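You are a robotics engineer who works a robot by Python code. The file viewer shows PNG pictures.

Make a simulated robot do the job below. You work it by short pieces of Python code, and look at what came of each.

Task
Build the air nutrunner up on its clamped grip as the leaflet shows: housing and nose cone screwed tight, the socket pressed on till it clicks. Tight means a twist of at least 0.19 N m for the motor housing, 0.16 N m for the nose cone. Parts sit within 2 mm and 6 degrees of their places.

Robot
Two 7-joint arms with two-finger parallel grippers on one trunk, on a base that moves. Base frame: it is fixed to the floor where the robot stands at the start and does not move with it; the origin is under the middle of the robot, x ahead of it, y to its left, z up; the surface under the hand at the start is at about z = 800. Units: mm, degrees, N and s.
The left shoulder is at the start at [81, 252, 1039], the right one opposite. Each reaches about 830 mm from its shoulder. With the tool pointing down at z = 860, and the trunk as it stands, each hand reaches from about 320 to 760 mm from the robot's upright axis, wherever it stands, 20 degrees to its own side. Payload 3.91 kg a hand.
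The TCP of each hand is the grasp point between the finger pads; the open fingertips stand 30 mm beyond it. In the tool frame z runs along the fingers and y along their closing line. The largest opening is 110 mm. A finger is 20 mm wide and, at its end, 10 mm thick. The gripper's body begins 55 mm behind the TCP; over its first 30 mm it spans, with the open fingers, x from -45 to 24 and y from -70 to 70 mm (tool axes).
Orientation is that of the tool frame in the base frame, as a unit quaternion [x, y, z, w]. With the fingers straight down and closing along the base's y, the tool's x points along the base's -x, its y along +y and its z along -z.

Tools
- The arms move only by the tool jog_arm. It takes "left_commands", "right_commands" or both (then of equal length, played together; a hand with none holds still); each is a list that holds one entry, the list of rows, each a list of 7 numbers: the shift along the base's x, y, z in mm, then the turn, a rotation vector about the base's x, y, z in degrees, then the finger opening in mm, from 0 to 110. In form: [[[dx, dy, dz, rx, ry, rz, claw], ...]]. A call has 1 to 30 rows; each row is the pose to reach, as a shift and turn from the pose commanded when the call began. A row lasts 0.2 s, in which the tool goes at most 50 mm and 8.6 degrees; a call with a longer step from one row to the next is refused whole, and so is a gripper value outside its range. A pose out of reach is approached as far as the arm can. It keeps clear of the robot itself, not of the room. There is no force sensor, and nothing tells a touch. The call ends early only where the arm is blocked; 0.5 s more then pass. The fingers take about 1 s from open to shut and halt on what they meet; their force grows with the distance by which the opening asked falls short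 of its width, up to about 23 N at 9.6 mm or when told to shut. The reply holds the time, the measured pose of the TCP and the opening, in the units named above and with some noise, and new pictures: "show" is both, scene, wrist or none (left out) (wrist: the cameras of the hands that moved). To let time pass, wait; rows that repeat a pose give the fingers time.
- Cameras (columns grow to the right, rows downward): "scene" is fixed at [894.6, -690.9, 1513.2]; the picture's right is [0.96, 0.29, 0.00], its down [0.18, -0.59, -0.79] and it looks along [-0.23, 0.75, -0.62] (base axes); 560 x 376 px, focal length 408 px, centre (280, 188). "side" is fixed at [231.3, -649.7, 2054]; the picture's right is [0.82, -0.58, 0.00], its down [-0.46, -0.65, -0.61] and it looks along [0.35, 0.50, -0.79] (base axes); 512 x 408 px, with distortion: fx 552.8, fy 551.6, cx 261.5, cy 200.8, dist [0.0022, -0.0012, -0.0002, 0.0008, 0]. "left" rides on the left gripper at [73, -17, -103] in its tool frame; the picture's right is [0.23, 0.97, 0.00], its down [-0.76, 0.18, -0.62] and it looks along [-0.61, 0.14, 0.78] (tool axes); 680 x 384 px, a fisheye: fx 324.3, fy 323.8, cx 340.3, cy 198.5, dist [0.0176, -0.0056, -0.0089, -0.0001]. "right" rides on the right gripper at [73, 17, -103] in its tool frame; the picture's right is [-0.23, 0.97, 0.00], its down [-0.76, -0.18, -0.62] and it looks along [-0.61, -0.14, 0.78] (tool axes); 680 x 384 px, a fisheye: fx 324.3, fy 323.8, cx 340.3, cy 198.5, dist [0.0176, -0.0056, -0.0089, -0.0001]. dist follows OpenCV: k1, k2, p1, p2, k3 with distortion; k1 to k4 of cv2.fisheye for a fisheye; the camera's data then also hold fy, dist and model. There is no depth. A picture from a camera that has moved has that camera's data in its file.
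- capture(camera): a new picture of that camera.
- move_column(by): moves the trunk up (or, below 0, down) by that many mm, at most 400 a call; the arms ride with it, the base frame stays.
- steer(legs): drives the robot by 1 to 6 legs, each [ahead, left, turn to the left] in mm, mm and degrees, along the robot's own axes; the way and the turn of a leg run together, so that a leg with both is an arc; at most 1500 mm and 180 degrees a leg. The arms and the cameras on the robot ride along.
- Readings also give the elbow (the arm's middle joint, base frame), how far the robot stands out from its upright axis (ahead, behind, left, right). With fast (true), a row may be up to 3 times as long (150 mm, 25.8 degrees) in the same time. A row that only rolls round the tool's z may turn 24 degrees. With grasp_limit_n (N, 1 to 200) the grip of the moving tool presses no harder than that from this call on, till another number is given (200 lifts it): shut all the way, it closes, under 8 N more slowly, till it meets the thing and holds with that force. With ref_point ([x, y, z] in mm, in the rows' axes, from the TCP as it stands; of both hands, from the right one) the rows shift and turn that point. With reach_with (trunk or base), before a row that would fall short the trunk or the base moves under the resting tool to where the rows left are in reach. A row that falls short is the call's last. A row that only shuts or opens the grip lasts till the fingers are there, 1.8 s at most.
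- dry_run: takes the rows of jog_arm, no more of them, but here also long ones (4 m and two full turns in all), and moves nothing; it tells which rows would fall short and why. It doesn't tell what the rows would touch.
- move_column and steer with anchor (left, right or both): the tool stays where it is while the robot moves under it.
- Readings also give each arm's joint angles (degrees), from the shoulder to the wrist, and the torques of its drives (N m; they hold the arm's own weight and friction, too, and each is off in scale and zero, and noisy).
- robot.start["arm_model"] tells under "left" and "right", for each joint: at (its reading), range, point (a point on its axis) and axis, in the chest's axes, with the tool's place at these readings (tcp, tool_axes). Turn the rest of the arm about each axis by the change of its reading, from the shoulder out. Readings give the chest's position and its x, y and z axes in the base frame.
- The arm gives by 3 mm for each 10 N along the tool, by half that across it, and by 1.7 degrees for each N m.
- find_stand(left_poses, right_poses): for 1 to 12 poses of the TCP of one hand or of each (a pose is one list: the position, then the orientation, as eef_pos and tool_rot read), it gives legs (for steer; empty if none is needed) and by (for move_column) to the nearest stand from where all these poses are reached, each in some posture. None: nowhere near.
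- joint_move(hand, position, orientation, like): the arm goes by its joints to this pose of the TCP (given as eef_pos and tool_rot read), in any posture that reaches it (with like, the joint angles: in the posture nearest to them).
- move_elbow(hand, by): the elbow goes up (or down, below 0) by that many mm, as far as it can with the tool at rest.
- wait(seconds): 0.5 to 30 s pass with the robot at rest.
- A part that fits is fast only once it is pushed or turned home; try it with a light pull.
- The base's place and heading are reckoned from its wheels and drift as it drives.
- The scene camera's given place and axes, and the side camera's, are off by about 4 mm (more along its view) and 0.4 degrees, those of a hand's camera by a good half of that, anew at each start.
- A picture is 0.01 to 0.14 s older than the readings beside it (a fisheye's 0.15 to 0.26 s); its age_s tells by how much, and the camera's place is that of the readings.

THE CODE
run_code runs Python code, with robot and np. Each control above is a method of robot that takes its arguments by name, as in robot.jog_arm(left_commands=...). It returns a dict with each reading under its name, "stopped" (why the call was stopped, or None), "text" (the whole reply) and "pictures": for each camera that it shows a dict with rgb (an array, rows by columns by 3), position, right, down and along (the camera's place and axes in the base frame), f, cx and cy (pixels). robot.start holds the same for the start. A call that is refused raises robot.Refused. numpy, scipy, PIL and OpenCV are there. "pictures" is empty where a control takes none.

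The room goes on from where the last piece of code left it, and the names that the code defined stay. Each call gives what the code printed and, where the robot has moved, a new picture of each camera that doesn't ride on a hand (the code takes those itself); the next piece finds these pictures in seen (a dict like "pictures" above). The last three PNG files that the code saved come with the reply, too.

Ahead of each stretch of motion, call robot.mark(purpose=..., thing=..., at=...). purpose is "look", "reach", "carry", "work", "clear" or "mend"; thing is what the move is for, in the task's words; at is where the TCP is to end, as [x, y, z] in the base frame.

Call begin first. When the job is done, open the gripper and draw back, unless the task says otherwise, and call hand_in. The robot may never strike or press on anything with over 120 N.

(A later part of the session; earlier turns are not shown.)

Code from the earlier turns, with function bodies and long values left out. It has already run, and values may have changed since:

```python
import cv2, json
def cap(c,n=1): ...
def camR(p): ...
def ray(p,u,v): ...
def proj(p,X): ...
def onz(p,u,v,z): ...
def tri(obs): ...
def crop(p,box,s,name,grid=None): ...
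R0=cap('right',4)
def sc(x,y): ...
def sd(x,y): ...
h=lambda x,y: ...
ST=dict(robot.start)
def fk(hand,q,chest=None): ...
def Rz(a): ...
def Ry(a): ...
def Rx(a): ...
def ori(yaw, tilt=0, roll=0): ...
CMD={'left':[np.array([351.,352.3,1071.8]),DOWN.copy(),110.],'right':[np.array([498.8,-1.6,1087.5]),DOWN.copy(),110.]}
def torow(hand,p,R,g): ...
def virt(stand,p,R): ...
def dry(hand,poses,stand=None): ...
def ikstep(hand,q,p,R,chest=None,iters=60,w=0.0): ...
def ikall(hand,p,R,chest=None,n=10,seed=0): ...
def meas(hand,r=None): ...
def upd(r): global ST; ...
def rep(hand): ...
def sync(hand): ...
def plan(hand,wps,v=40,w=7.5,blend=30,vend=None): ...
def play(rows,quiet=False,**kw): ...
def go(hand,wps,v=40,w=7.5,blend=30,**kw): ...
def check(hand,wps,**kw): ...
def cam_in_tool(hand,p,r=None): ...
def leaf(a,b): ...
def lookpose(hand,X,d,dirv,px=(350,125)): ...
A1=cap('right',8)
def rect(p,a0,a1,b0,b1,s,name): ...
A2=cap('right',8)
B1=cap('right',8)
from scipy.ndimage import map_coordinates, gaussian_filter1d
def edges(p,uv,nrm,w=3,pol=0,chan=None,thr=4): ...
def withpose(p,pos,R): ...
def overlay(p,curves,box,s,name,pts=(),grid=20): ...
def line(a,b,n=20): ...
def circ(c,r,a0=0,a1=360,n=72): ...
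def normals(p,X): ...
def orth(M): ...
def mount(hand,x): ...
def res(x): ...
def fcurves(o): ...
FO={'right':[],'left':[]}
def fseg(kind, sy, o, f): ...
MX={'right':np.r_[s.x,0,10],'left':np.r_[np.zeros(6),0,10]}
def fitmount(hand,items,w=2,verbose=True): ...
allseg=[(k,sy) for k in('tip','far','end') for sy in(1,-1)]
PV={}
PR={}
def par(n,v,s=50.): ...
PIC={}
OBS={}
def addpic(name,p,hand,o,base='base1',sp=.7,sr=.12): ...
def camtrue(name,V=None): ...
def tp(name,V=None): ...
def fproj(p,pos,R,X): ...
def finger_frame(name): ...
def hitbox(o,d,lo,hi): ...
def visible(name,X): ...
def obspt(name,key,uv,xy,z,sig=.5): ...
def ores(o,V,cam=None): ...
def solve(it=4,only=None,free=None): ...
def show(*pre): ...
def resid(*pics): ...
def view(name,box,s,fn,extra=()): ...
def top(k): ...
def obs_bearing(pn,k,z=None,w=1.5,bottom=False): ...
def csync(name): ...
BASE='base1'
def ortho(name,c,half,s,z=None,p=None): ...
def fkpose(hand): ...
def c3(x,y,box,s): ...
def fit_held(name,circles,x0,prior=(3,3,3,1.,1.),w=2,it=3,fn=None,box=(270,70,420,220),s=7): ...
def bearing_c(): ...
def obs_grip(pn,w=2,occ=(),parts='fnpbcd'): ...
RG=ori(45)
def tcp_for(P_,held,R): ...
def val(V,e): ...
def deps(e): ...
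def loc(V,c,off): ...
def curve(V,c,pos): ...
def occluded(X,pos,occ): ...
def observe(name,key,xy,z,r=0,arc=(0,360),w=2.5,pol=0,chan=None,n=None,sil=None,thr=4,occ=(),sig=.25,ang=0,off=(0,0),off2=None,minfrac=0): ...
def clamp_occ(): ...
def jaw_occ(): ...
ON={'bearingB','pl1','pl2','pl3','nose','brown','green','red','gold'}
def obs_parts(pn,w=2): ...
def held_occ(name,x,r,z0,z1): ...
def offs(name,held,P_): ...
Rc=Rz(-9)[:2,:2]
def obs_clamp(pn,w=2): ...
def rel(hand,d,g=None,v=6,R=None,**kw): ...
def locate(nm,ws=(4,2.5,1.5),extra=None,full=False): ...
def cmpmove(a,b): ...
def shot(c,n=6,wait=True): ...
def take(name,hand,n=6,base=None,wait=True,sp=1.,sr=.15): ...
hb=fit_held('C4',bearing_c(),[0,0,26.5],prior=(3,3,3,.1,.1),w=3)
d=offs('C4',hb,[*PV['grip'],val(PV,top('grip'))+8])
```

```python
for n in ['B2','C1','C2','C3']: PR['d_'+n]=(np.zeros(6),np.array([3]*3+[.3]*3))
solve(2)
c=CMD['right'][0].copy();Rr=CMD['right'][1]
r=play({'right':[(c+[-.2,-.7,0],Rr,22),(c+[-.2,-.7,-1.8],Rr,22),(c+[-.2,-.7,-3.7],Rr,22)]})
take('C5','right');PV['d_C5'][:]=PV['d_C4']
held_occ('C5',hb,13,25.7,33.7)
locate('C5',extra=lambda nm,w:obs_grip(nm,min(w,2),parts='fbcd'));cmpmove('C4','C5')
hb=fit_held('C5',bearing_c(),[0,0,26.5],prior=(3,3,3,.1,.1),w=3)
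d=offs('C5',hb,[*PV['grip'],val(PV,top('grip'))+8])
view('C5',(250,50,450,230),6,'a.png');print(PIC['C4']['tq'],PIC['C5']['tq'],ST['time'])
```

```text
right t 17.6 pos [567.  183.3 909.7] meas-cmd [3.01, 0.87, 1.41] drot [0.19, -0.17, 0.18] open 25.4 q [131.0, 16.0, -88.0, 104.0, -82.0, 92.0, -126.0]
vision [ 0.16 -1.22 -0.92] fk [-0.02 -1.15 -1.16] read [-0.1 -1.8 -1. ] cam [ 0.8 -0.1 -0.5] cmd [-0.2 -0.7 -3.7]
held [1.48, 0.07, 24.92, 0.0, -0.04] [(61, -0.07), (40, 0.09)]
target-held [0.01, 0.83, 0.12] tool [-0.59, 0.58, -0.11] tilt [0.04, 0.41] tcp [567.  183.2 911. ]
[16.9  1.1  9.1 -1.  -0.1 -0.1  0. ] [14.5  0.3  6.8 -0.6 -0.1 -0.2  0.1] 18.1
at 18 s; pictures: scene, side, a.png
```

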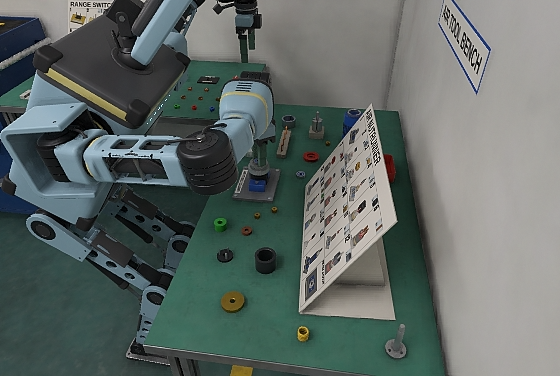

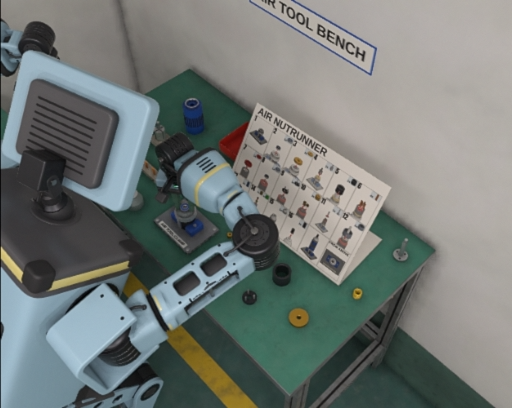

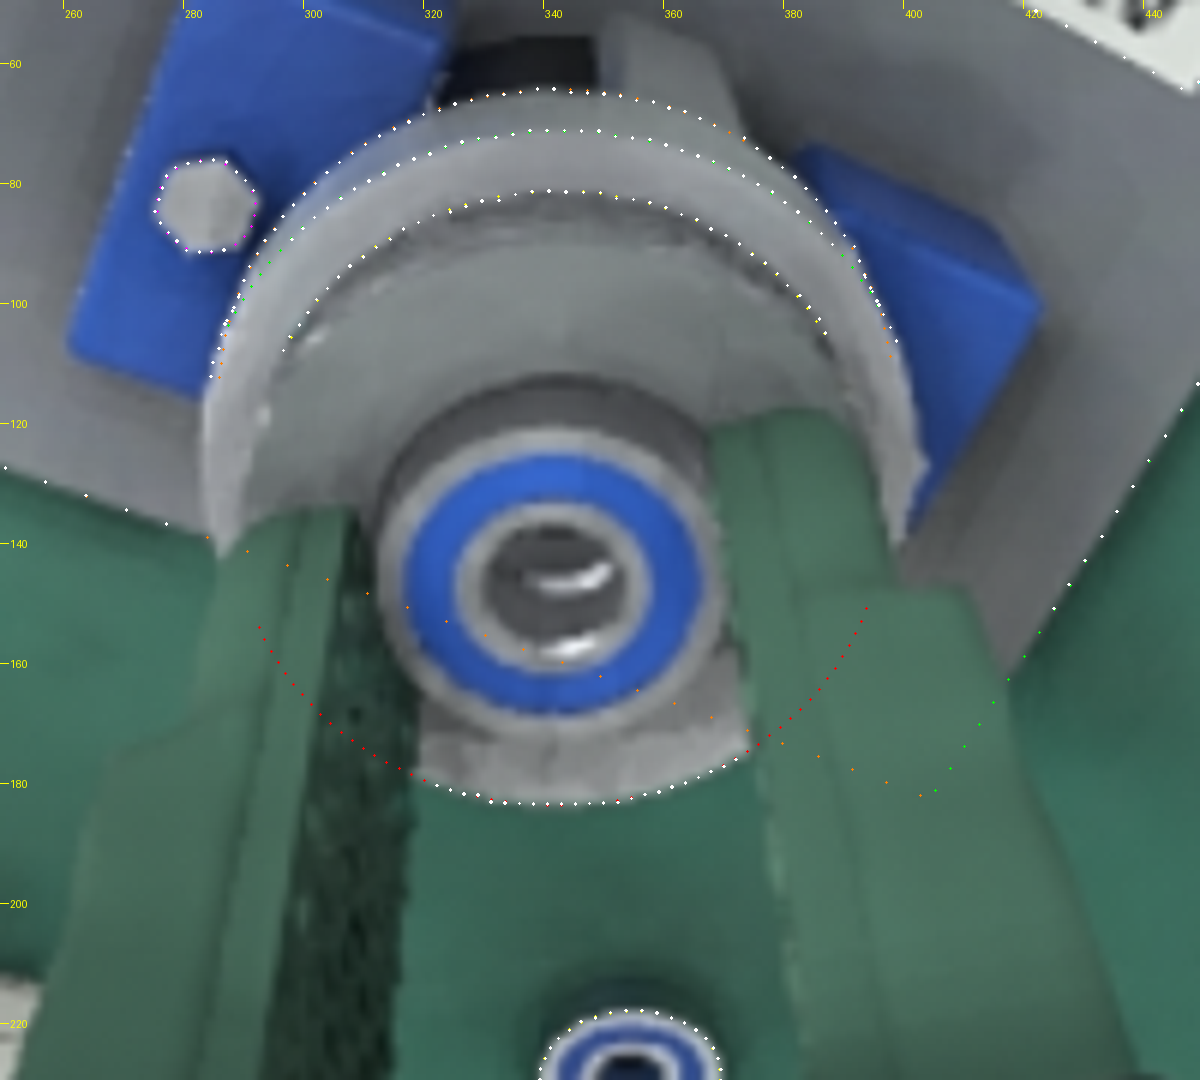

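```python
def force(hand,tq0,tq1):
    t,T,pts,axs=fk(hand,ST[hand+'_joint angles']);J=np.cross(axs,t-pts)/1000
    return -np.linalg.lstsq(J,tq1-tq0,rcond=None)[0]
c=CMD['right'][0].copy();Rr=CMD['right'][1]
r=play({'right':[(c+[0,.1,2.0],Rr,22),(c+[0,.8,2.0],Rr,22),(c+[0,.8,1.6],Rr,22)]})
take('C6','right');PV['d_C6'][:]=PV['d_C5']
held_occ('C6',hb,13,25.,33.)
locate('C6',extra=lambda nm,w:obs_grip(nm,min(w,2),parts='fbcd'));cmpmove('C5','C6')
hb=fit_held('C6',bearing_c(),[0,0,26.5],prior=(3,3,3,.1,.1),w=3)
hb2=fit_held('C6',bearing_c(),[0,0,26.5],prior=(3,3,3,4,4),w=3)
d=offs('C6',hb,[*PV['grip'],val(PV,top('grip'))+8])
view('C6',(250,50,450,230),6,'a.png');print(force('right',PIC['C4']['tq'],PIC['C5']['tq']),force('right',PIC['C4']['tq'],PIC['C6']['tq']))
```

```text
right t 18.8 pos [566.7 185.5 908.6] meas-cmd [2.71, 2.27, -1.29] drot [0.0, 0.0, 0.18] open 25.2 q [131.0, 15.0, -88.0, 104.0, -82.0, 92.0, -126.0]
vision [ 0.04  0.58 -0.  ] fk [-0.06  0.31  0.06] read [-0.3  2.2 -1.1] cam [-0.5 -0.2 -0.6] cmd [0.  0.8 1.6]
held [1.56, 0.05, 24.9, 0.01, -0.04] [(61, -0.07), (41, 0.12)]
held [0.96, -0.08, 26.02, 0.46, -2.28] [(61, -0.08), (41, 0.16)]
target-held [0.06, 0.38, 0.09] tool [-0.31, 0.23, -0.09] tilt [-0.08, 0.28] tcp [567.1 183.8 911. ]
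[ 0.4 -1.3  7. ] [-1.3 -2.4  3. ]
at 19 s; pictures: scene, side, a.png
```

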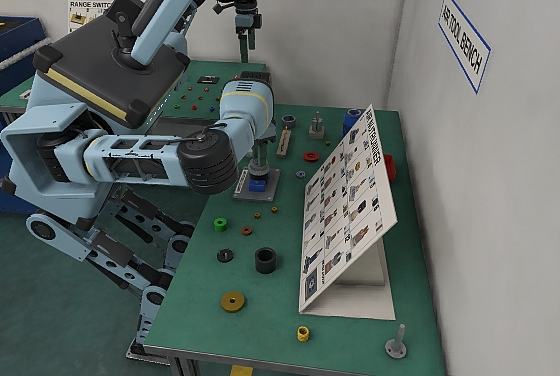

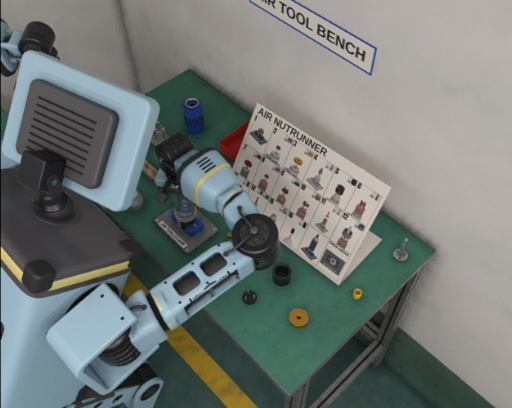

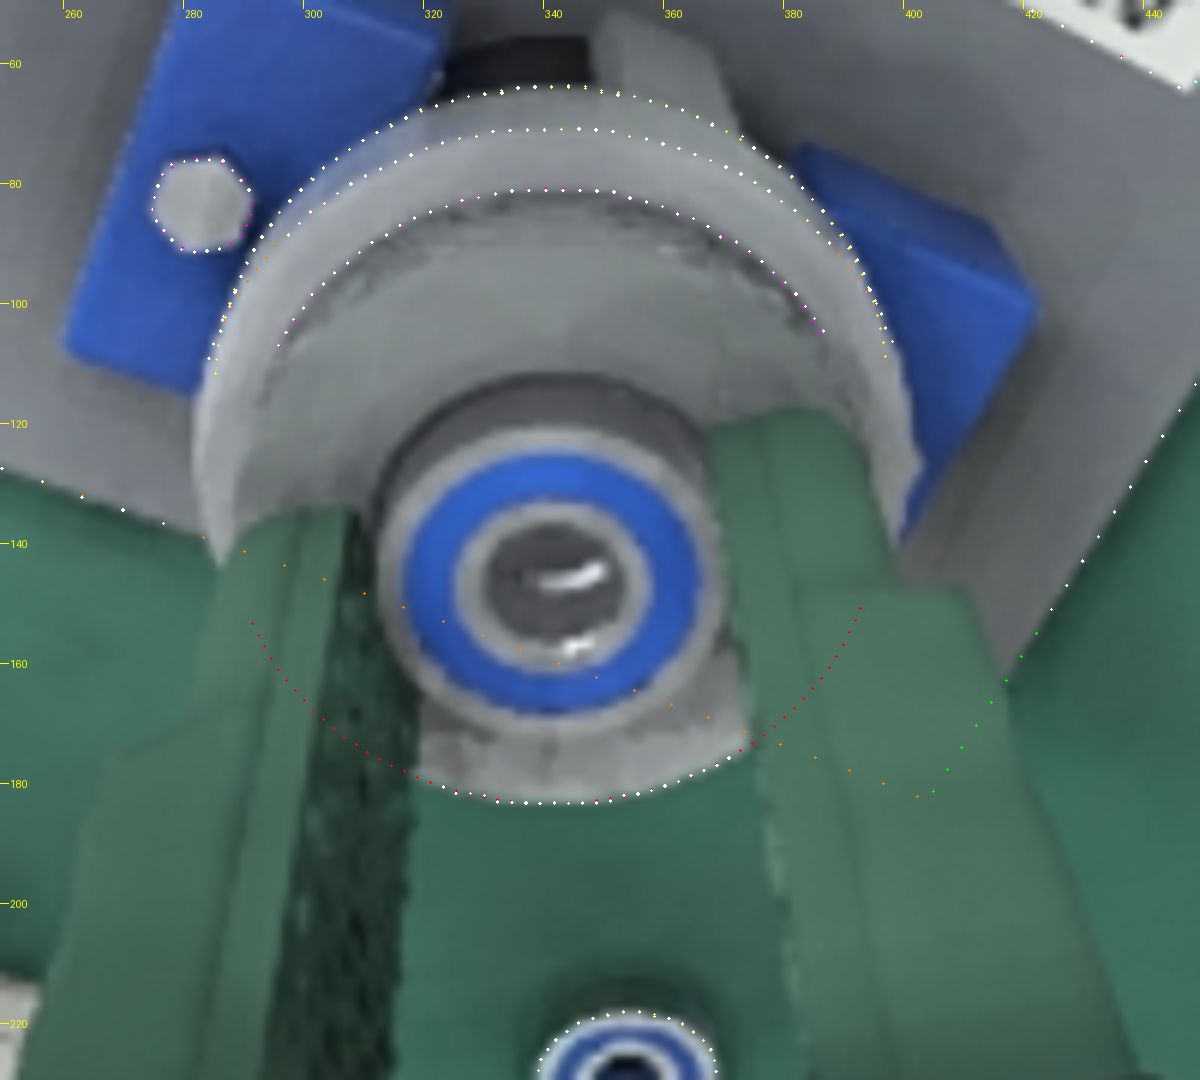

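```python
c=CMD['right'][0].copy();Rr=CMD['right'][1]
r=play({'right':[(c+[-.8,-.1,0],Rr,22),(c+[-.8,-.1,-1.4],Rr,22)]})
take('C7','right');PV['d_C7'][:]=PV['d_C6']
held_occ('C7',hb,13,25.,33.)
locate('C7',extra=lambda nm,w:obs_grip(nm,min(w,2),parts='fbcd'));cmpmove('C6','C7')
hb=fit_held('C7',bearing_c(),[0,0,26.5],prior=(3,3,3,.1,.1),w=3)
hb2=fit_held('C7',bearing_c(),[1,0,25.8],prior=(3,3,.2,4,4),w=3)
d=offs('C7',hb2,[*PV['grip'],val(PV,top('grip'))+8])
view('C7',(250,50,450,230),6,'a.png');print(force('right',PIC['C4']['tq'],PIC['C7']['tq']))
```

```text
right t 19.9 pos [566.5 185.8 908.6] meas-cmd [3.31, 2.67, 0.11] drot [0.0, 0.0, 0.13] open 25.2 q [131.0, 15.0, -88.0, 104.0, -82.0, 92.0, -126.0]
vision [-0.19  0.23  0.01] fk [-0.17  0.48 -0.07] read [-0.2  0.3  0. ] cam [-0.3  0.2 -0.1] cmd [-0.8 -0.1 -1.4]
held [1.6, 0.05, 24.84, 0.01, -0.04] [(61, -0.07), (41, 0.15)]
held [1.07, -0.07, 25.83, 0.53, -2.1] [(61, -0.05), (41, 0.14)]
target-held [-0.2, -0.14, 1.02] tool [0.24, 0.05, -1.02] tilt [-0.05, 0.32] tcp [566.9 184.  911. ]
[ 0.2 -1.4  5.2]
at 20 s; pictures: scene, side, a.png
```

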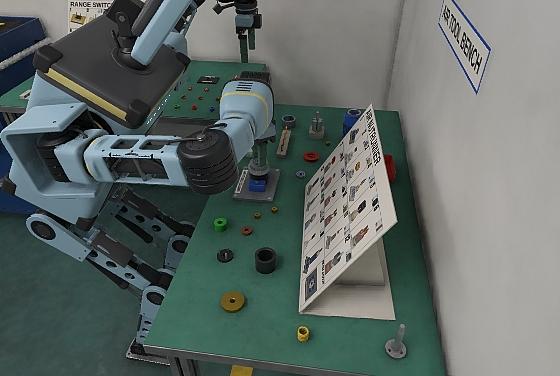

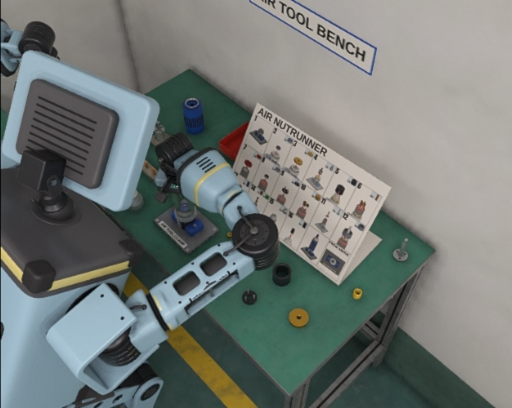

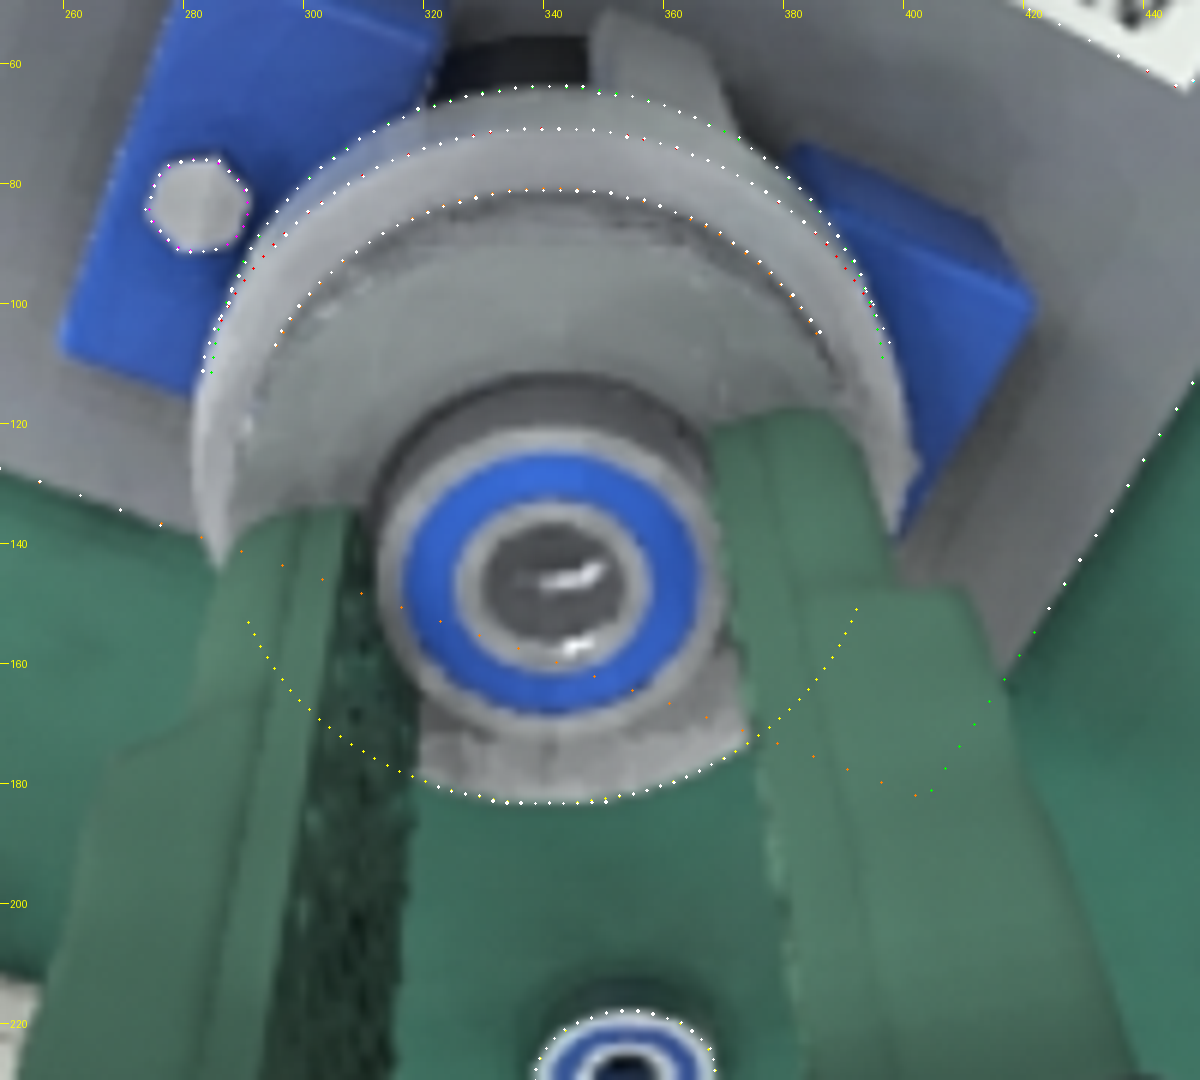

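```python
robot.mark(purpose='clear',thing='rear bearing',at=CMD['right'][0].tolist())
c=CMD['right'][0].copy();Rr=CMD['right'][1]
r=play({'right':[(c,Rr,26),(c,Rr,30),(c,Rr,30)]})
take('C8','right');PV['d_C8'][:]=PV['d_C7']
held_occ('C8',hb,13,25.,33.)
locate('C8',extra=lambda nm,w:obs_grip(nm,min(w,2),parts='fbcd'));cmpmove('C7','C8')
hb3=fit_held('C8',bearing_c(),[1,0,27],prior=(3,3,3,.1,.1),w=4)
d=offs('C8',hb3,[*PV['grip'],val(PV,top('grip'))+8])
view('C8',(250,50,450,230),6,'a.png');print(force('right',PIC['C4']['tq'],PIC['C8']['tq']))
```

```text
right t 21.2 pos [567.1 186.  910.2] meas-cmd [3.91, 2.87, 1.71] drot [0.04, -0.11, 0.13] open 28.8 q [131.0, 15.0, -88.0, 104.0, -82.0, 92.0, -126.0]
vision [-0.16  0.29  0.  ] fk [0.44 0.07 0.12] read [0.6 0.2 1.6] cam [-0.2  0.3  0. ] cmd [0. 0. 0.]
held [2.03, -0.33, 28.18, 0.01, -0.0] [(61, -0.06), (40, 0.08)]
target-held [0.44, 0.4, 3.37] tool [-0.61, -0.02, -3.37] tilt [-0.01, 0.35] tcp [566.7 184.3 911. ]
[ 0.2 -0.2  7.4]
at 22 s; pictures: scene, side, a.png
```

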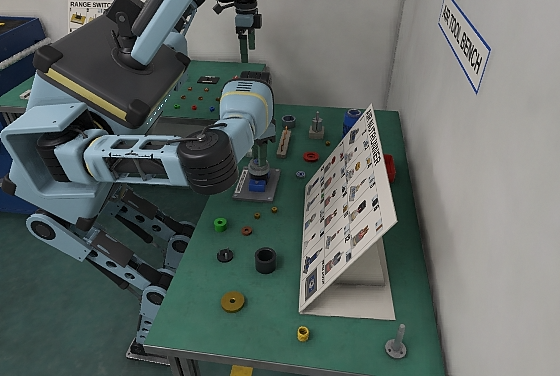

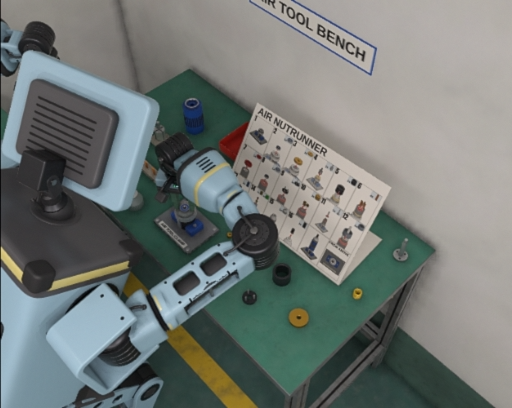

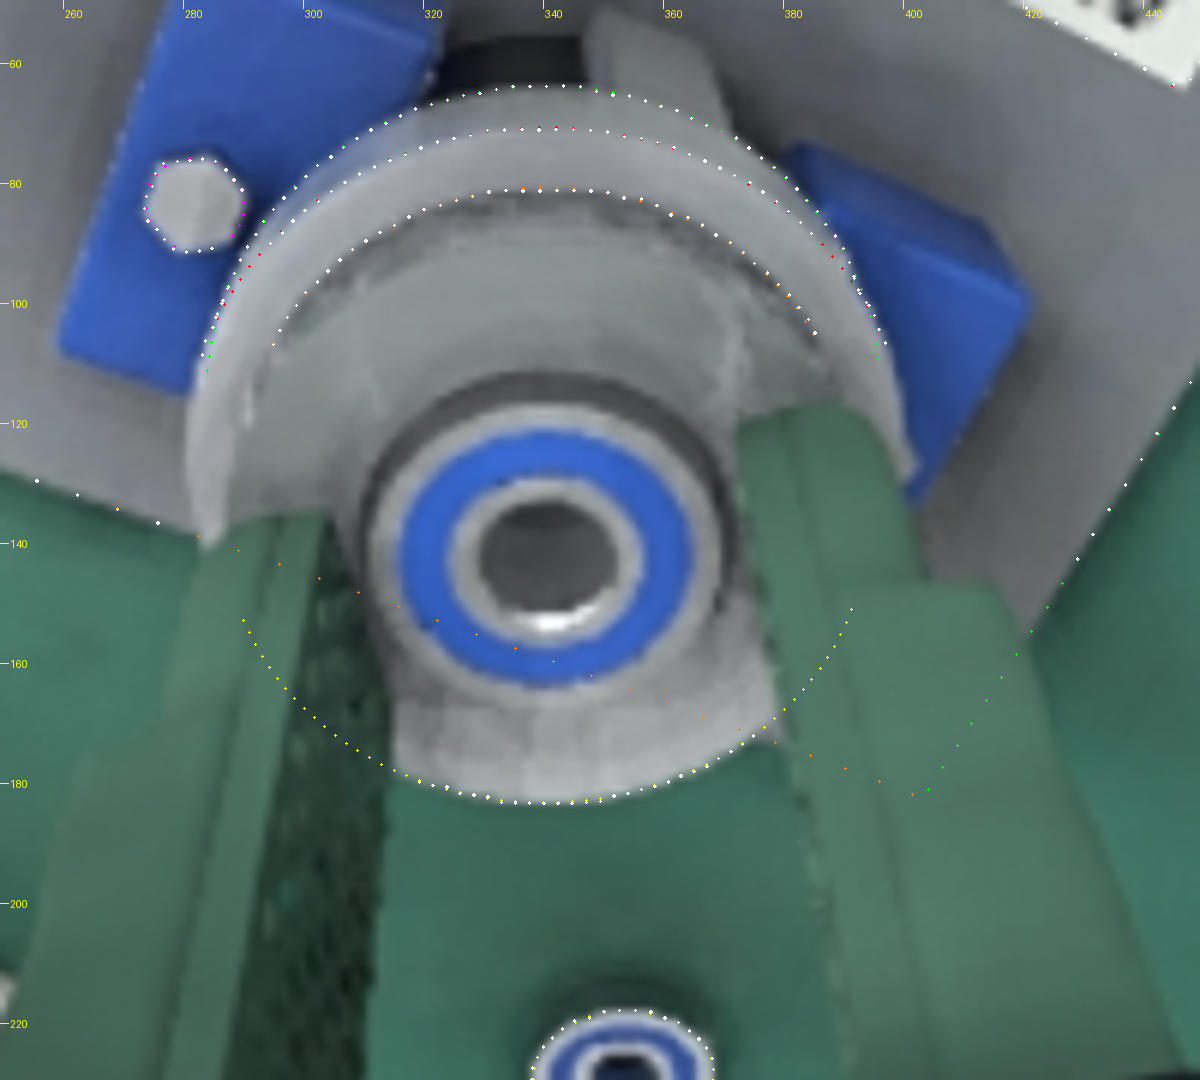

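```python
TIP={'right':33.0,'left':33.0}
for n in ['C3','C4','C5','C6','C7']:
    for k in list(OBS):
        if k[0]==n: OBS.pop(k)
ON.discard('bearingA')
csync('C8');CMD['right'][0][2]-=2.3
zt=PV['zt'][0];tgt=np.r_[PV['gold'],zt+TIP['right']+7]
robot.mark(purpose='reach',thing='rear end plate (gold)',at=(tgt-[0,0,5.5]).tolist())
c=CMD['right'][0]
r=go('right',[(c+[0,0,35],None,34,25),([600,-60,935],ori(20),60,48),(tgt+[0,0,45],ori(0),66,48),(tgt,None,62,25)],blend=35)
take('D1','right')
def ex(nm,w):
    observe(nm,'goldb','gold','zt','r_gold',arc=(-60,60),w=w,chan=(0,.3,1));observe(nm,'goldh','gold',top('gold'),'ri_gold',arc=(-110,110),w=w,pol=1)
    observe(nm,'cylb','cyl','zt','r_cyl',arc=(-70,70),w=w,pol=1);observe(nm,'carb','carrier','zt','r_carrier',arc=(-70,70),w=w,pol=1)
PV['r_cyl'][:]=24;PV['r_carrier'][:]=19;PV['ri_gold'][:]=5.5
view('D1',(0,0,680,300),2,'a.png',[circ([*PV['gold'],zt+9],24),circ([*PV['cyl'],zt],24),circ([*PV['carrier'],zt],19)])
```

```text
right t 24.9 pos [ 646.7 -213.1  837.5] meas-cmd [-1.71, 1.6, -0.45] drot [0.11, 0.11, 0.0] open 62.2 q [121.0, 76.0, -89.0, 113.0, -91.0, 89.0, -133.0]
at 25 s; pictures: scene, side, a.png
```

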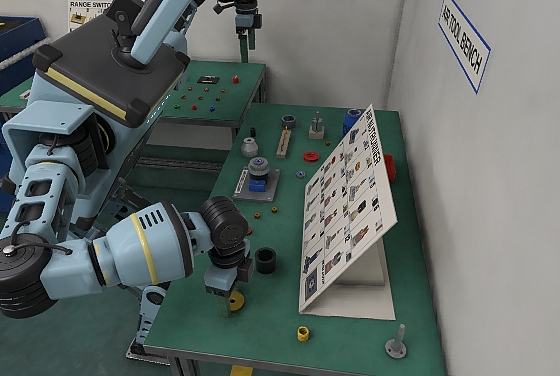

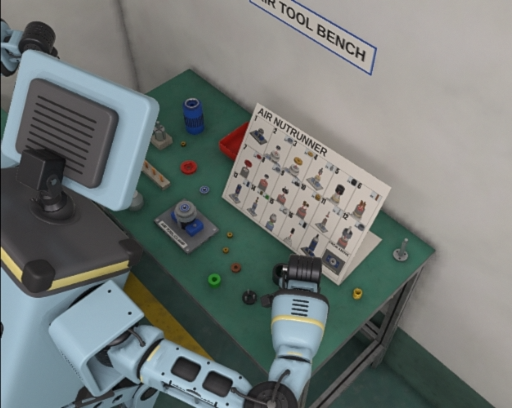

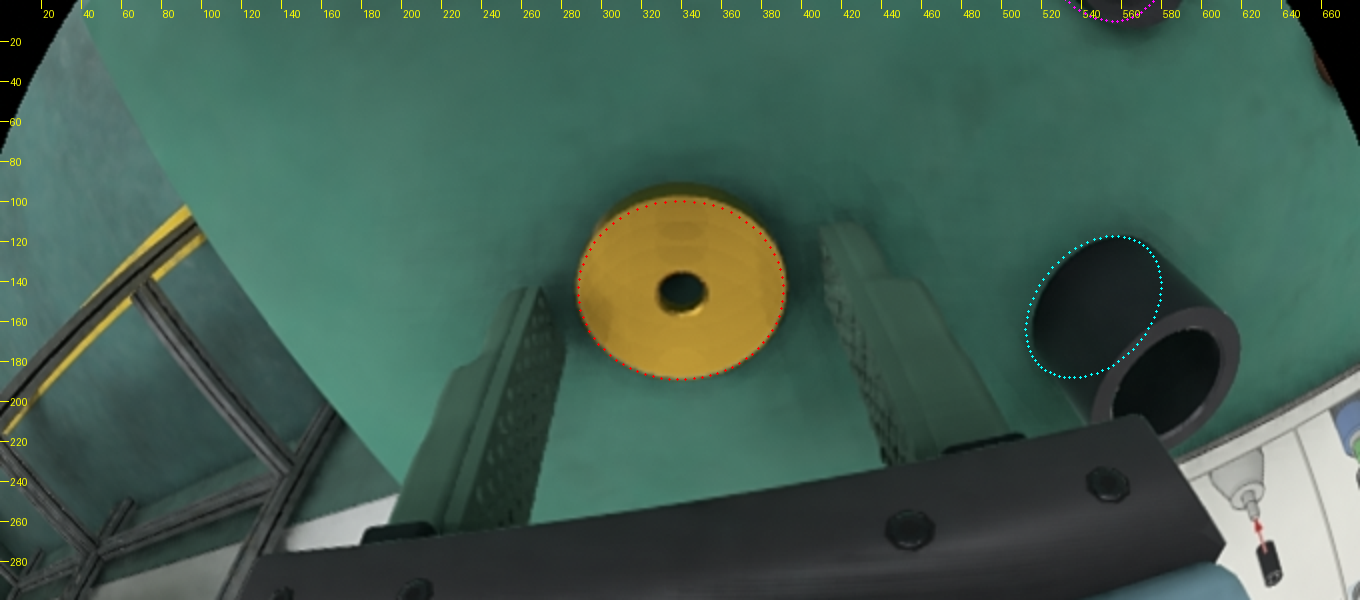

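```python
obspt('D1','ptgold',(682/2-.5,293/2-.5),'gold',top('gold'),1.)
solve(2,only=['D1'],free=['d_D1']);OBS.pop(('D1','ptgold'))
PV['ri_cyl'][:]=18.5
def obs_cyl(nm,w):
    observe(nm,'cylb','cyl','zt','r_cyl',arc=(-70,70),w=w,pol=1)
    observe(nm,'cylt','cyl',top('cyl'),'r_cyl',arc=(100,260),w=w,pol=1)
    observe(nm,'cyli','cyl',top('cyl'),'ri_cyl',arc=(-180,180),w=w,pol=1)
    for s_ in(1,-1): observe(nm,f'cyls{s_}','cyl','zt','r_cyl',sil=(s_,4,32),w=w,pol=1)
for w in (4,3,2,1.5):
    obs_parts('D1',w);observe('D1','goldb','gold','zt','r_gold',arc=(-60,60),w=w,chan=(0,.3,1))
    for nm in['D1','R0','R1']: obs_cyl(nm,w)
    solve(2)
show('m_r','d_D1','zt','gold','h_gold','r_gold','cyl','h_cyl','r_cyl','ri_cyl');resid('D1')
view('D1',(260,60,640,240),4,'a.png')
d=offs('D1',np.array([0,0,33.]),[*PV['gold'],PV['zt'][0]])
```

```text
m_right [-1.51, -2.75, 1.43, -0.16, 0.05, -0.02] +- [1.44, 1.43, 2.03, 0.08, 0.09, 0.14]
zt [798.71] +- [2.14]
gold [647.51, -214.32] +- [1.71, 1.7]
h_gold [8.83] +- [0.13]
r_gold [24.24] +- [0.09]
cyl [679.65, -98.34] +- [1.69, 1.64]
h_cyl [36.47] +- [0.16]
r_cyl [23.49] +- [0.07]
ri_cyl [17.12] +- [0.08]
d_D1 [0.76, -0.15, -0.76, -0.24, 0.14, -0.07] +- [0.71, 0.72, 0.58, 0.11, 0.12, 0.1]
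('D1', 'goldo') 70 -0.01 0.18; ('D1', 'goldb') 39 -0.06 0.63; ('D1', 'cylb') 37 0.02 0.45; ('D1', 'cylt') 8 -0.5 0.54; ('D1', 'cyli') 30 -0.11 0.48; ('D1', 'cyls1') 7 0.19 0.29; ('D1', 'cyls-1') 14 0.07 0.11; 
target-held [1.39, -1.18, -7.27] tool [-1.43, -1.14, 7.27] tilt [-0.31, -0.3] tcp [ 646.3 -213.   839. ]
at 25 s; pictures: a.png
```

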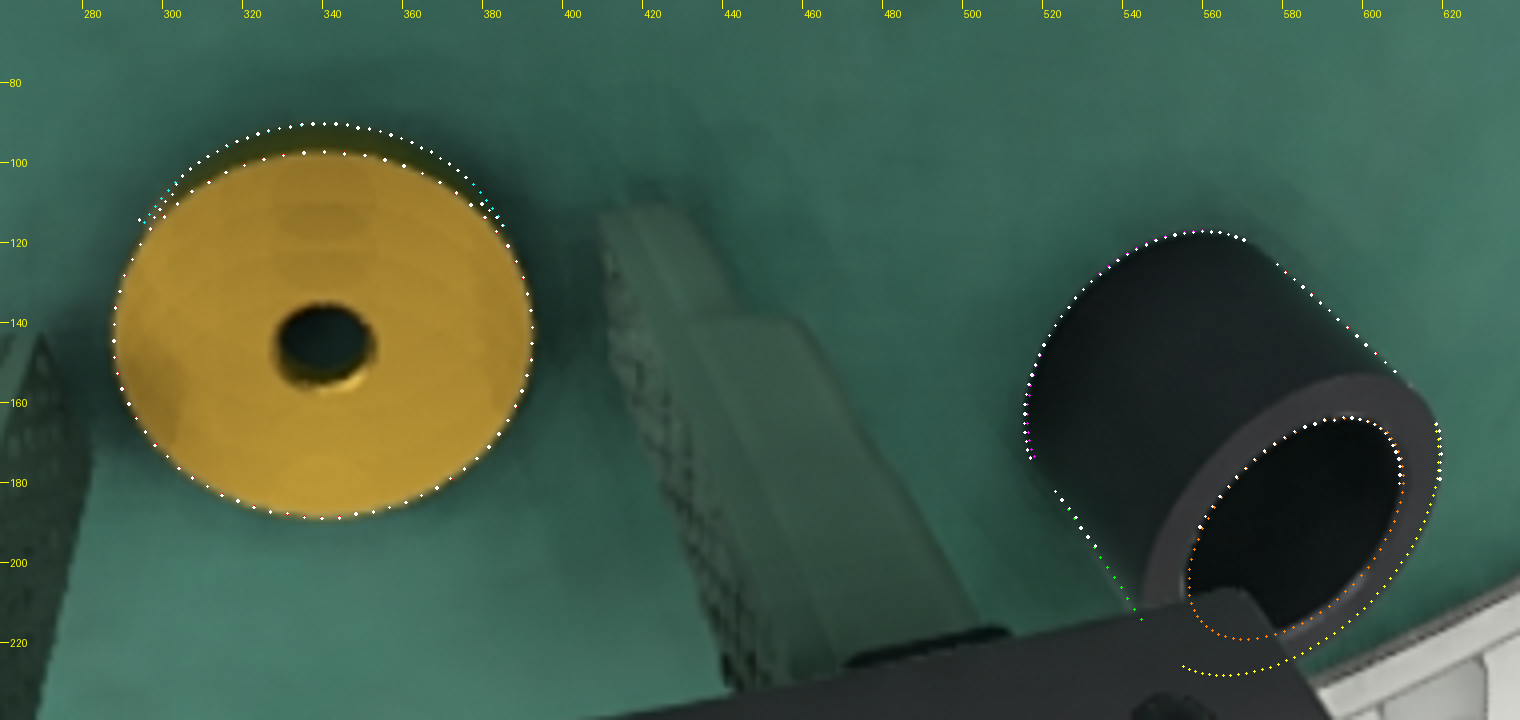

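```python
c=CMD['right'][0]+d+[0,0,2.0];Rr=CMD['right'][1]
r=play({'right':[(c+[0,0,2],Rr,56),(c,Rr,52),(c,Rr,48),(c,Rr,43),(c,Rr,43)]})
take('D2','right')
def gold_c(): return [(val(PV,'r_gold'),0,(-180,180),dict(chan=(-1,0,0)))]
hg=fit_held('D2',gold_c(),[0,0,26],prior=(3,3,3,.1,.1),w=4,fn='a.png')
for gam in (1,1.6,2.2):
    out=[]
    p=PIC['D1'];f0=p['_f'];p['_f']=(255*(f0/255)**gam*(1.5 if gam>1 else 1)).astype(np.float32)
    q=tp('D1')
    for nm,c_,rr,zz,arc,kw in [('gold','gold',24,val(PV,top('gold')),(-70,70),dict(chan=(-1,0,0))),('cyl','cyl',24,PV['zt'][0],(200,290),dict(pol=1))]:
        X=circ([*PV[c_],zz],rr,*arc,30);uv,nr=normals(q,X);o=proj(q,X+.1*(X-[*PV[c_],zz]))-uv;nr*=np.sign((o*nr).sum(1))[:,None]
        e,ok,b=edges(p,uv,nr,3,thr=.5,**kw);out.append(np.median([np.linalg.norm(onz(q,*u,zz)[:2]-PV[c_]) for u in e[ok]]).round(2))
    p['_f']=f0;print(gam,out)
```

```text
right t 26.8 pos [ 648.8 -214.4  832.2] meas-cmd [-1.0, 1.48, -0.48] drot [-0.46, -0.11, 0.11] open 47.5 q [120.0, 76.0, -90.0, 113.0, -92.0, 88.0, -134.0]
held [0.3, -0.21, 25.42, 0.01, 0.01] [(57, 0.01)]
1 [np.float64(24.23), np.float64(23.62)]
1.6 [np.float64(24.09), np.float64(23.73)]
2.2 [np.float64(23.99), np.float64(23.81)]
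at 27 s; pictures: scene, side, a.png
```

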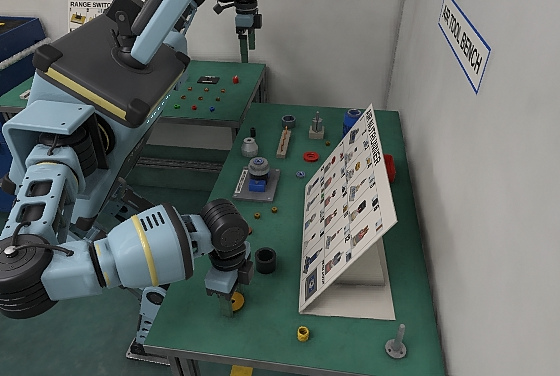

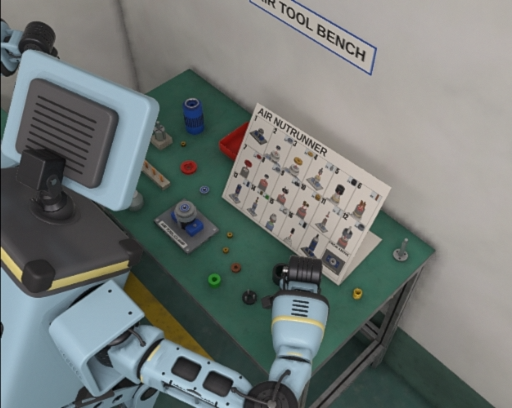

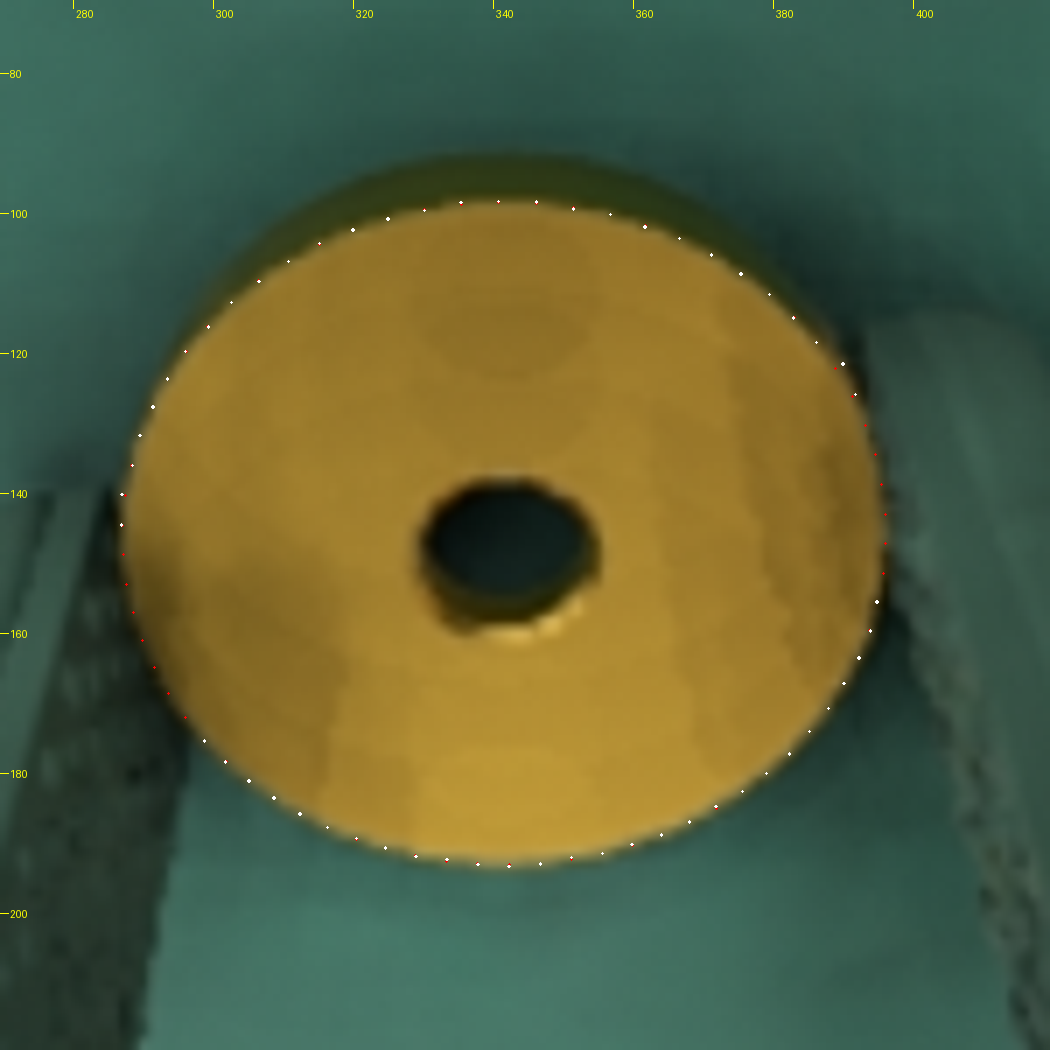

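```python
def lin(rgb):
    x=rgb.astype(np.float32)/255;return np.where(x<.04045,x/12.92,((x+.055)/1.055)**2.4).astype(np.float32)
def edges(p,uv,nrm,w=3,pol=0,chan=None,thr=4):
    s=np.arange(-w-3,w+3.01,.25);tg=np.stack([-nrm[:,1],nrm[:,0]],1)
    if '_f' not in p: p['_f']=p['rgb'].astype(np.float32)
    if '_l' not in p: p['_l']=lin(p['rgb'])*255
    ms=[]
    for img in (p['_f'],p['_l']):
        prof=0
        for o in (-.7,0,.7):
            xy=uv[:,None,:]+s[None,:,None]*nrm[:,None,:]+o*tg[:,None,:]
            prof=prof+cv2.remap(img,xy[...,0].astype(np.float32),xy[...,1].astype(np.float32),cv2.INTER_CUBIC)/3
        g=gaussian_filter1d(prof,2.2,axis=1,order=1)*4
        if chan is not None: m=g@(np.array(chan,float)/np.linalg.norm(chan))
        elif pol: m=pol*g.sum(2)/np.sqrt(3)
        else: m=np.linalg.norm(g,axis=2)
        ms.append(m)
    m=ms[0];mm=m.copy();mm[:,np.abs(s)>w+.3]=-1e9
    i=mm.argmax(1);k=np.arange(len(uv));b0=m[k,i]
    ok=(b0>=m[k,i-1])&(b0>=m[k,i+1])&(b0>thr)&(uv[:,0]>3)&(uv[:,0]<p['rgb'].shape[1]-4)&(uv[:,1]>3)&(uv[:,1]<p['rgb'].shape[0]-4)
    m=ms[1];mm=m.copy();mm[np.abs(s[None]-s[i][:,None])>1.01]=-1e9;i=mm.argmax(1)
    a,b,c=m[k,i-1],m[k,i],m[k,i+1];ok&=(b>=a)&(b>=c)
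    off=s[i]+np.clip(.25*.5*(a-c)/np.minimum(a-2*b+c,-1e-6),-.25,.25)
    return uv+off[:,None]*nrm,ok,b0
print(MX['right'].round(2).tolist())
FO['right']=[(A2,110.1,allseg),(A1,110.1,[('tip',-1),('far',-1)]),(R0,110.1,[('far',-1),('near',-1)]),(B1,50.3,[('tip',-1),('far',-1),('near',-1),('end',-1),('end',1),('far',1)]),(PIC['D1'],62.2,[('tip',-1),('far',-1),('near',-1),('far',1)]),(PIC['C8'],28.8,[('end',-1),('end',1),('tip',-1)])]
mx=fitmount('right',FO['right'],1.5)
def reobs(w=1.5):
    for nm in ['C1','C2','C8','R0','L1','R1','L0']: obs_clamp(nm,w)
    obs_grip('C1',w);obs_grip('C2',w,parts='fpbcd');obs_grip('C8',w,parts='fbcd')
    for pn in ['R0','L1']: obs_grip(pn,w,parts='fpc')
    for k in list(OBS):
        if 'c' in OBS[k] and k[1][:3] in('bAo','bBo','bea','gol','gre','bro','red','nt','pl1','pl2','pl3','cyl'):
            OBS.pop(k)
    ON.add('gold')
    for nm in ['C1','C2','C8','R0','L1','R1','L0','B1','B2','D1']: obs_parts(nm,w)
    ON.discard('gold')
    for nm in['B1','B2']: obs_bearing(nm,'bearingA',w=w)
    for nm in['B1','D1']: observe(nm,'goldb','gold','zt','r_gold',arc=(-45,45),w=w,chan=(0,.3,1))
    for nm in['D1','R0','R1']: obs_cyl(nm,w)
for i in range(2): reobs();solve(2)
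show('m_','d_','zt','grip','h_grip','r_','rg','dg','ca','h_','l','px','py','bx','by','hy','rb')
```

```text
[-2.69, -1.85, 3.46, -0.17, 0.05, -0.14, 0.44, 9.75]
[-2.46, -1.94, 2.9, -0.22, 0.07, -0.16, 0.59, 9.92] [0.23, 0.19, 0.27, 0.06, 0.11, 0.06, 0.06, 0.03]
110.1 tip 1 14 0.15 0.19
110.1 tip -1 14 -0.27 0.09
110.1 far 1 24 -0.13 0.18
110.1 far -1 24 -0.01 0.19
110.1 end 1 5 0.37 0.15
110.1 end -1 5 -0.37 0.19
110.1 tip -1 11 -0.2 0.27
110.1 far -1 24 -0.04 0.2
110.1 far -1 24 0.01 0.15
110.1 near -1 23 0.2 0.13
50.3 tip -1 14 -0.23 0.15
50.3 far -1 24 -0.17 0.3
50.3 near -1 23 0.01 0.18
50.3 end -1 5 -0.19 0.43
50.3 end 1 5 0.26 0.18
50.3 far 1 24 0.47 0.52
62.2 tip -1 11 0.22 1.06
62.2 far -1 24 0.08 0.21
62.2 near -1 24 0.19 0.15
62.2 far 1 20 -0.36 0.44
28.8 end -1 5 -0.23 0.09
28.8 end 1 5 0.31 0.25
28.8 tip -1 10 0.23 0.28
m_right [-1.77, -3.47, 1.19, -0.22, -0.02, -0.12] +- [1.45, 1.45, 2.04, 0.09, 0.1, 0.15]
m_left [-1.5, -0.7, -0.83, 0.01, 0.07, -0.09] +- [1.78, 1.83, 2.1, 0.14, 0.16, 0.17]
d_R0 [0.05, -0.71, 0.3, 0.22, -0.04, 0.09] +- [1.06, 1.02, 0.64, 0.1, 0.12, 0.15]
d_L0 [0.07, 0.93, 0.7, -0.08, -0.05, 0.04] +- [1.07, 1.03, 0.99, 0.14, 0.16, 0.16]
d_R1 [-0.38, -0.62, 0.21, 0.16, 0.1, 0.14] +- [0.87, 0.86, 0.72, 0.11, 0.15, 0.09]
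d_L1 [0.34, -1.0, -0.56, 0.06, 0.12, 0.02] +- [1.05, 1.03, 0.98, 0.14, 0.15, 0.15]
d_B1 [-1.85, 0.26, -0.05, -0.1, -0.0, 0.04] +- [0.71, 0.71, 0.61, 0.12, 0.15, 0.11]
zt [798.21] +- [2.15]
h_bearingA [9.18] +- [0.64]
r_bearingA [12.92] +- [0.07]
h_bearingB [8.28] +- [0.89]
h_gold [9.75] +- [0.14]
r_gold [24.09] +- [0.1]
h_green [20.46] +- [0.16]
r_green [15.6] +- [0.09]
h_brown [8.97] +- [0.15]
r_brown [12.8] +- [0.06]
h_cyl [37.08] +- [0.16]
r_cyl [23.67] +- [0.08]
h_pl1 [10.78] +- [0.32]
h_pl2 [10.98] +- [0.54]
h_pl3 [10.15] +- [1.4]
h_red [14.03] +- [2.9]
r_red [23.76] +- [0.17]
grip [565.97, 183.29] +- [1.53, 1.48]
h_grip [80.84] +- [0.43]
r_grip [24.59] +- [0.14]
h_nose [48.33] +- [0.55]
h_socket [29.1] +- [0.77]
h_ring [28.2] +- [1.1]
rb1 [11.07] +- [0.07]
rb2 [7.13] +- [0.05]
rb3 [5.32] +- [0.05]
d_B2 [-0.27, 0.91, 0.7, -0.05, -0.02, 0.1] +- [0.71, 0.7, 0.68, 0.14, 0.14, 0.11]
d_C1 [0.34, -1.06, -0.9, -0.13, 0.3, -0.46] +- [0.83, 0.83, 0.54, 0.1, 0.11, 0.09]
rg_p [14.33] +- [0.09]
rg_c [29.26] +- [0.11]
dg_c [-11.81] +- [0.27]
dg_c2 [-23.56] +- [0.24]
rg_t [24.34] +- [0.16]
rg_b [24.55] +- [0.11]
d_C2 [0.04, 1.89, 0.61, 0.11, 0.14, 0.05] +- [0.8, 0.8, 0.52, 0.09, 0.1, 0.09]
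ca [9.0] +- [0.15]
h_pl [11.35] +- [0.4]
lx0 [-59.11] +- [0.21]
lx1 [-45.13] +- [0.18]
ly [55.36] +- [0.18]
ly2 [-55.04] +- [0.18]
px [48.79] +- [0.25]
py [74.36] +- [0.23]
bx [40.59] +- [0.27]
by [66.15] +- [0.22]
h_bo [13.07] +- [0.43]
r_bo [4.71] +- [0.06]
hy [35.08] +- [0.14]
h_hex [38.96] +- [0.43]
r_hex [4.35] +- [0.06]
r_nt [16.54] +- [0.08]
r_ph [2.56] +- [0.04]
bx2 [-53.22] +- [0.22]
d_C3 [0.43, 0.76, 2.77, 0.1, 0.01, 0.01] +- [0.78, 0.77, 0.57, 0.09, 0.09, 0.08]
d_C4 [0.25, 0.68, -0.04, 0.12, 0.0, -0.01] +- [0.77, 0.77, 0.58, 0.08, 0.09, 0.08]
d_C5 [-0.67, -0.31, -0.58, 0.12, 0.03, 0.07] +- [0.06, 0.06, 0.05, 0.02, 0.03, 0.02]
d_C6 [0.3, 0.67, 0.36, 0.14, -0.07, 0.02] +- [0.06, 0.06, 0.05, 0.02, 0.04, 0.02]
d_C7 [0.3, 0.7, 0.4, 0.14, -0.06, 0.03] +- [0.06, 0.06, 0.05, 0.02, 0.04, 0.02]
d_C8 [0.25, 0.82, 0.09, 0.24, -0.02, 0.0] +- [0.8, 0.8, 0.52, 0.09, 0.1, 0.09]
d_D1 [0.95, -0.23, -0.59, -0.28, 0.09, -0.02] +- [0.72, 0.72, 0.59, 0.12, 0.12, 0.12]
at 27 s; pictures: none, as the robot has not moved
```

```python
MX['right']=mx
TIP['right']=finger_frame('C8')[0][2]-val(PV,top('grip'));print('tip',TIP)
print(fit_held('C8',bearing_c(),[1,0,27],prior=(3,3,3,.1,.1),w=4))
hg=fit_held('D2',gold_c(),[0,0,26],prior=(3,3,3,.1,.1),w=4)
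PV['d_D2'][:]=PV['d_D1'];csync('D2')
ZG=lambda: val(PV,top('grip'))
tgt=tcp_for([*PV['grip'],ZG()+4+9+5],hg,RG)
robot.mark(purpose='carry',thing='rear end plate (gold)',at=(tgt-[0,0,9]).tolist())
c=CMD['right'][0]
r=go('right',[(c+[-5,0,55],None,None,30),([590,-20,940],ori(25),None,48),(tgt+[0,0,25],RG,None,45),(tgt,None,None,15)],blend=30)
take('E1','right');held_occ('E1',hg,24,25,35)
locate('E1',ws=(6,4,2.5,1.5),extra=lambda nm,w:obs_grip(nm,min(w,2),parts='cd'),full=True);resid('E1')
hg=fit_held('E1',gold_c(),hg[:3],prior=(3,3,3,.1,.1),w=3)
d=offs('E1',hg,[*PV['grip'],ZG()+9])
view('E1',(130,0,620,240),3,'a.png')
```

```text
tip {'right': np.float64(31.618381143514625), 'left': 33.0}
held [2.2, -0.3, 27.82, 0.0, -0.01] [(62, -0.01), (38, -0.01)]
[ 2.2 -0.3 27.8  0.  -0. ]
held [0.48, -0.22, 25.15, 0.01, 0.01] [(57, -0.01)]
right t 30.4 pos [569.2 183.7 920.5] meas-cmd [3.05, -0.09, -1.7] drot [-0.22, 0.53, -0.08] open 47.5 q [132.0, 15.0, -87.0, 103.0, -81.0, 93.0, -127.0]
('E1', 'lab1') 25 0.08 0.11; ('E1', 'lab2') 6 0.01 0.08; ('E1', 'lab3') 16 -0.0 0.09; ('E1', 'plate0') 22 -0.08 0.22; ('E1', 'plate1') 12 -0.05 0.23; ('E1', 'plate2') 18 0.05 0.11; ('E1', 'bolt1') 16 -0.09 0.26; ('E1', 'bolt3') 16 -0.13 0.24; ('E1', 'hex1') 19 -0.02 0.29; ('E1', 'bBo') 28 -0.06 0.12; ('E1', 'pl1h') 12 0.01 0.13; ('E1', 'pl2h') 12 -0.01 0.14; ('E1', 'nt') 51 0.0 0.1; ('E1', 'brownb') 10 -0.01 0.22; ('E1', 'browno') 18 -0.02 0.17; ('E1', 'gc2') 56 0.04 0.39; ('E1', 'gc1') 38 -0.03 0.24; 
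held [0.57, -0.21, 25.01, 0.01, -0.0] [(56, -0.01)]
target-held [-1.17, -0.49, -7.71] tool [1.13, 0.42, 7.72] tilt [-0.59, 0.09] tcp [567.9 184.1 920.6]
at 31 s; pictures: scene, side, a.png
```

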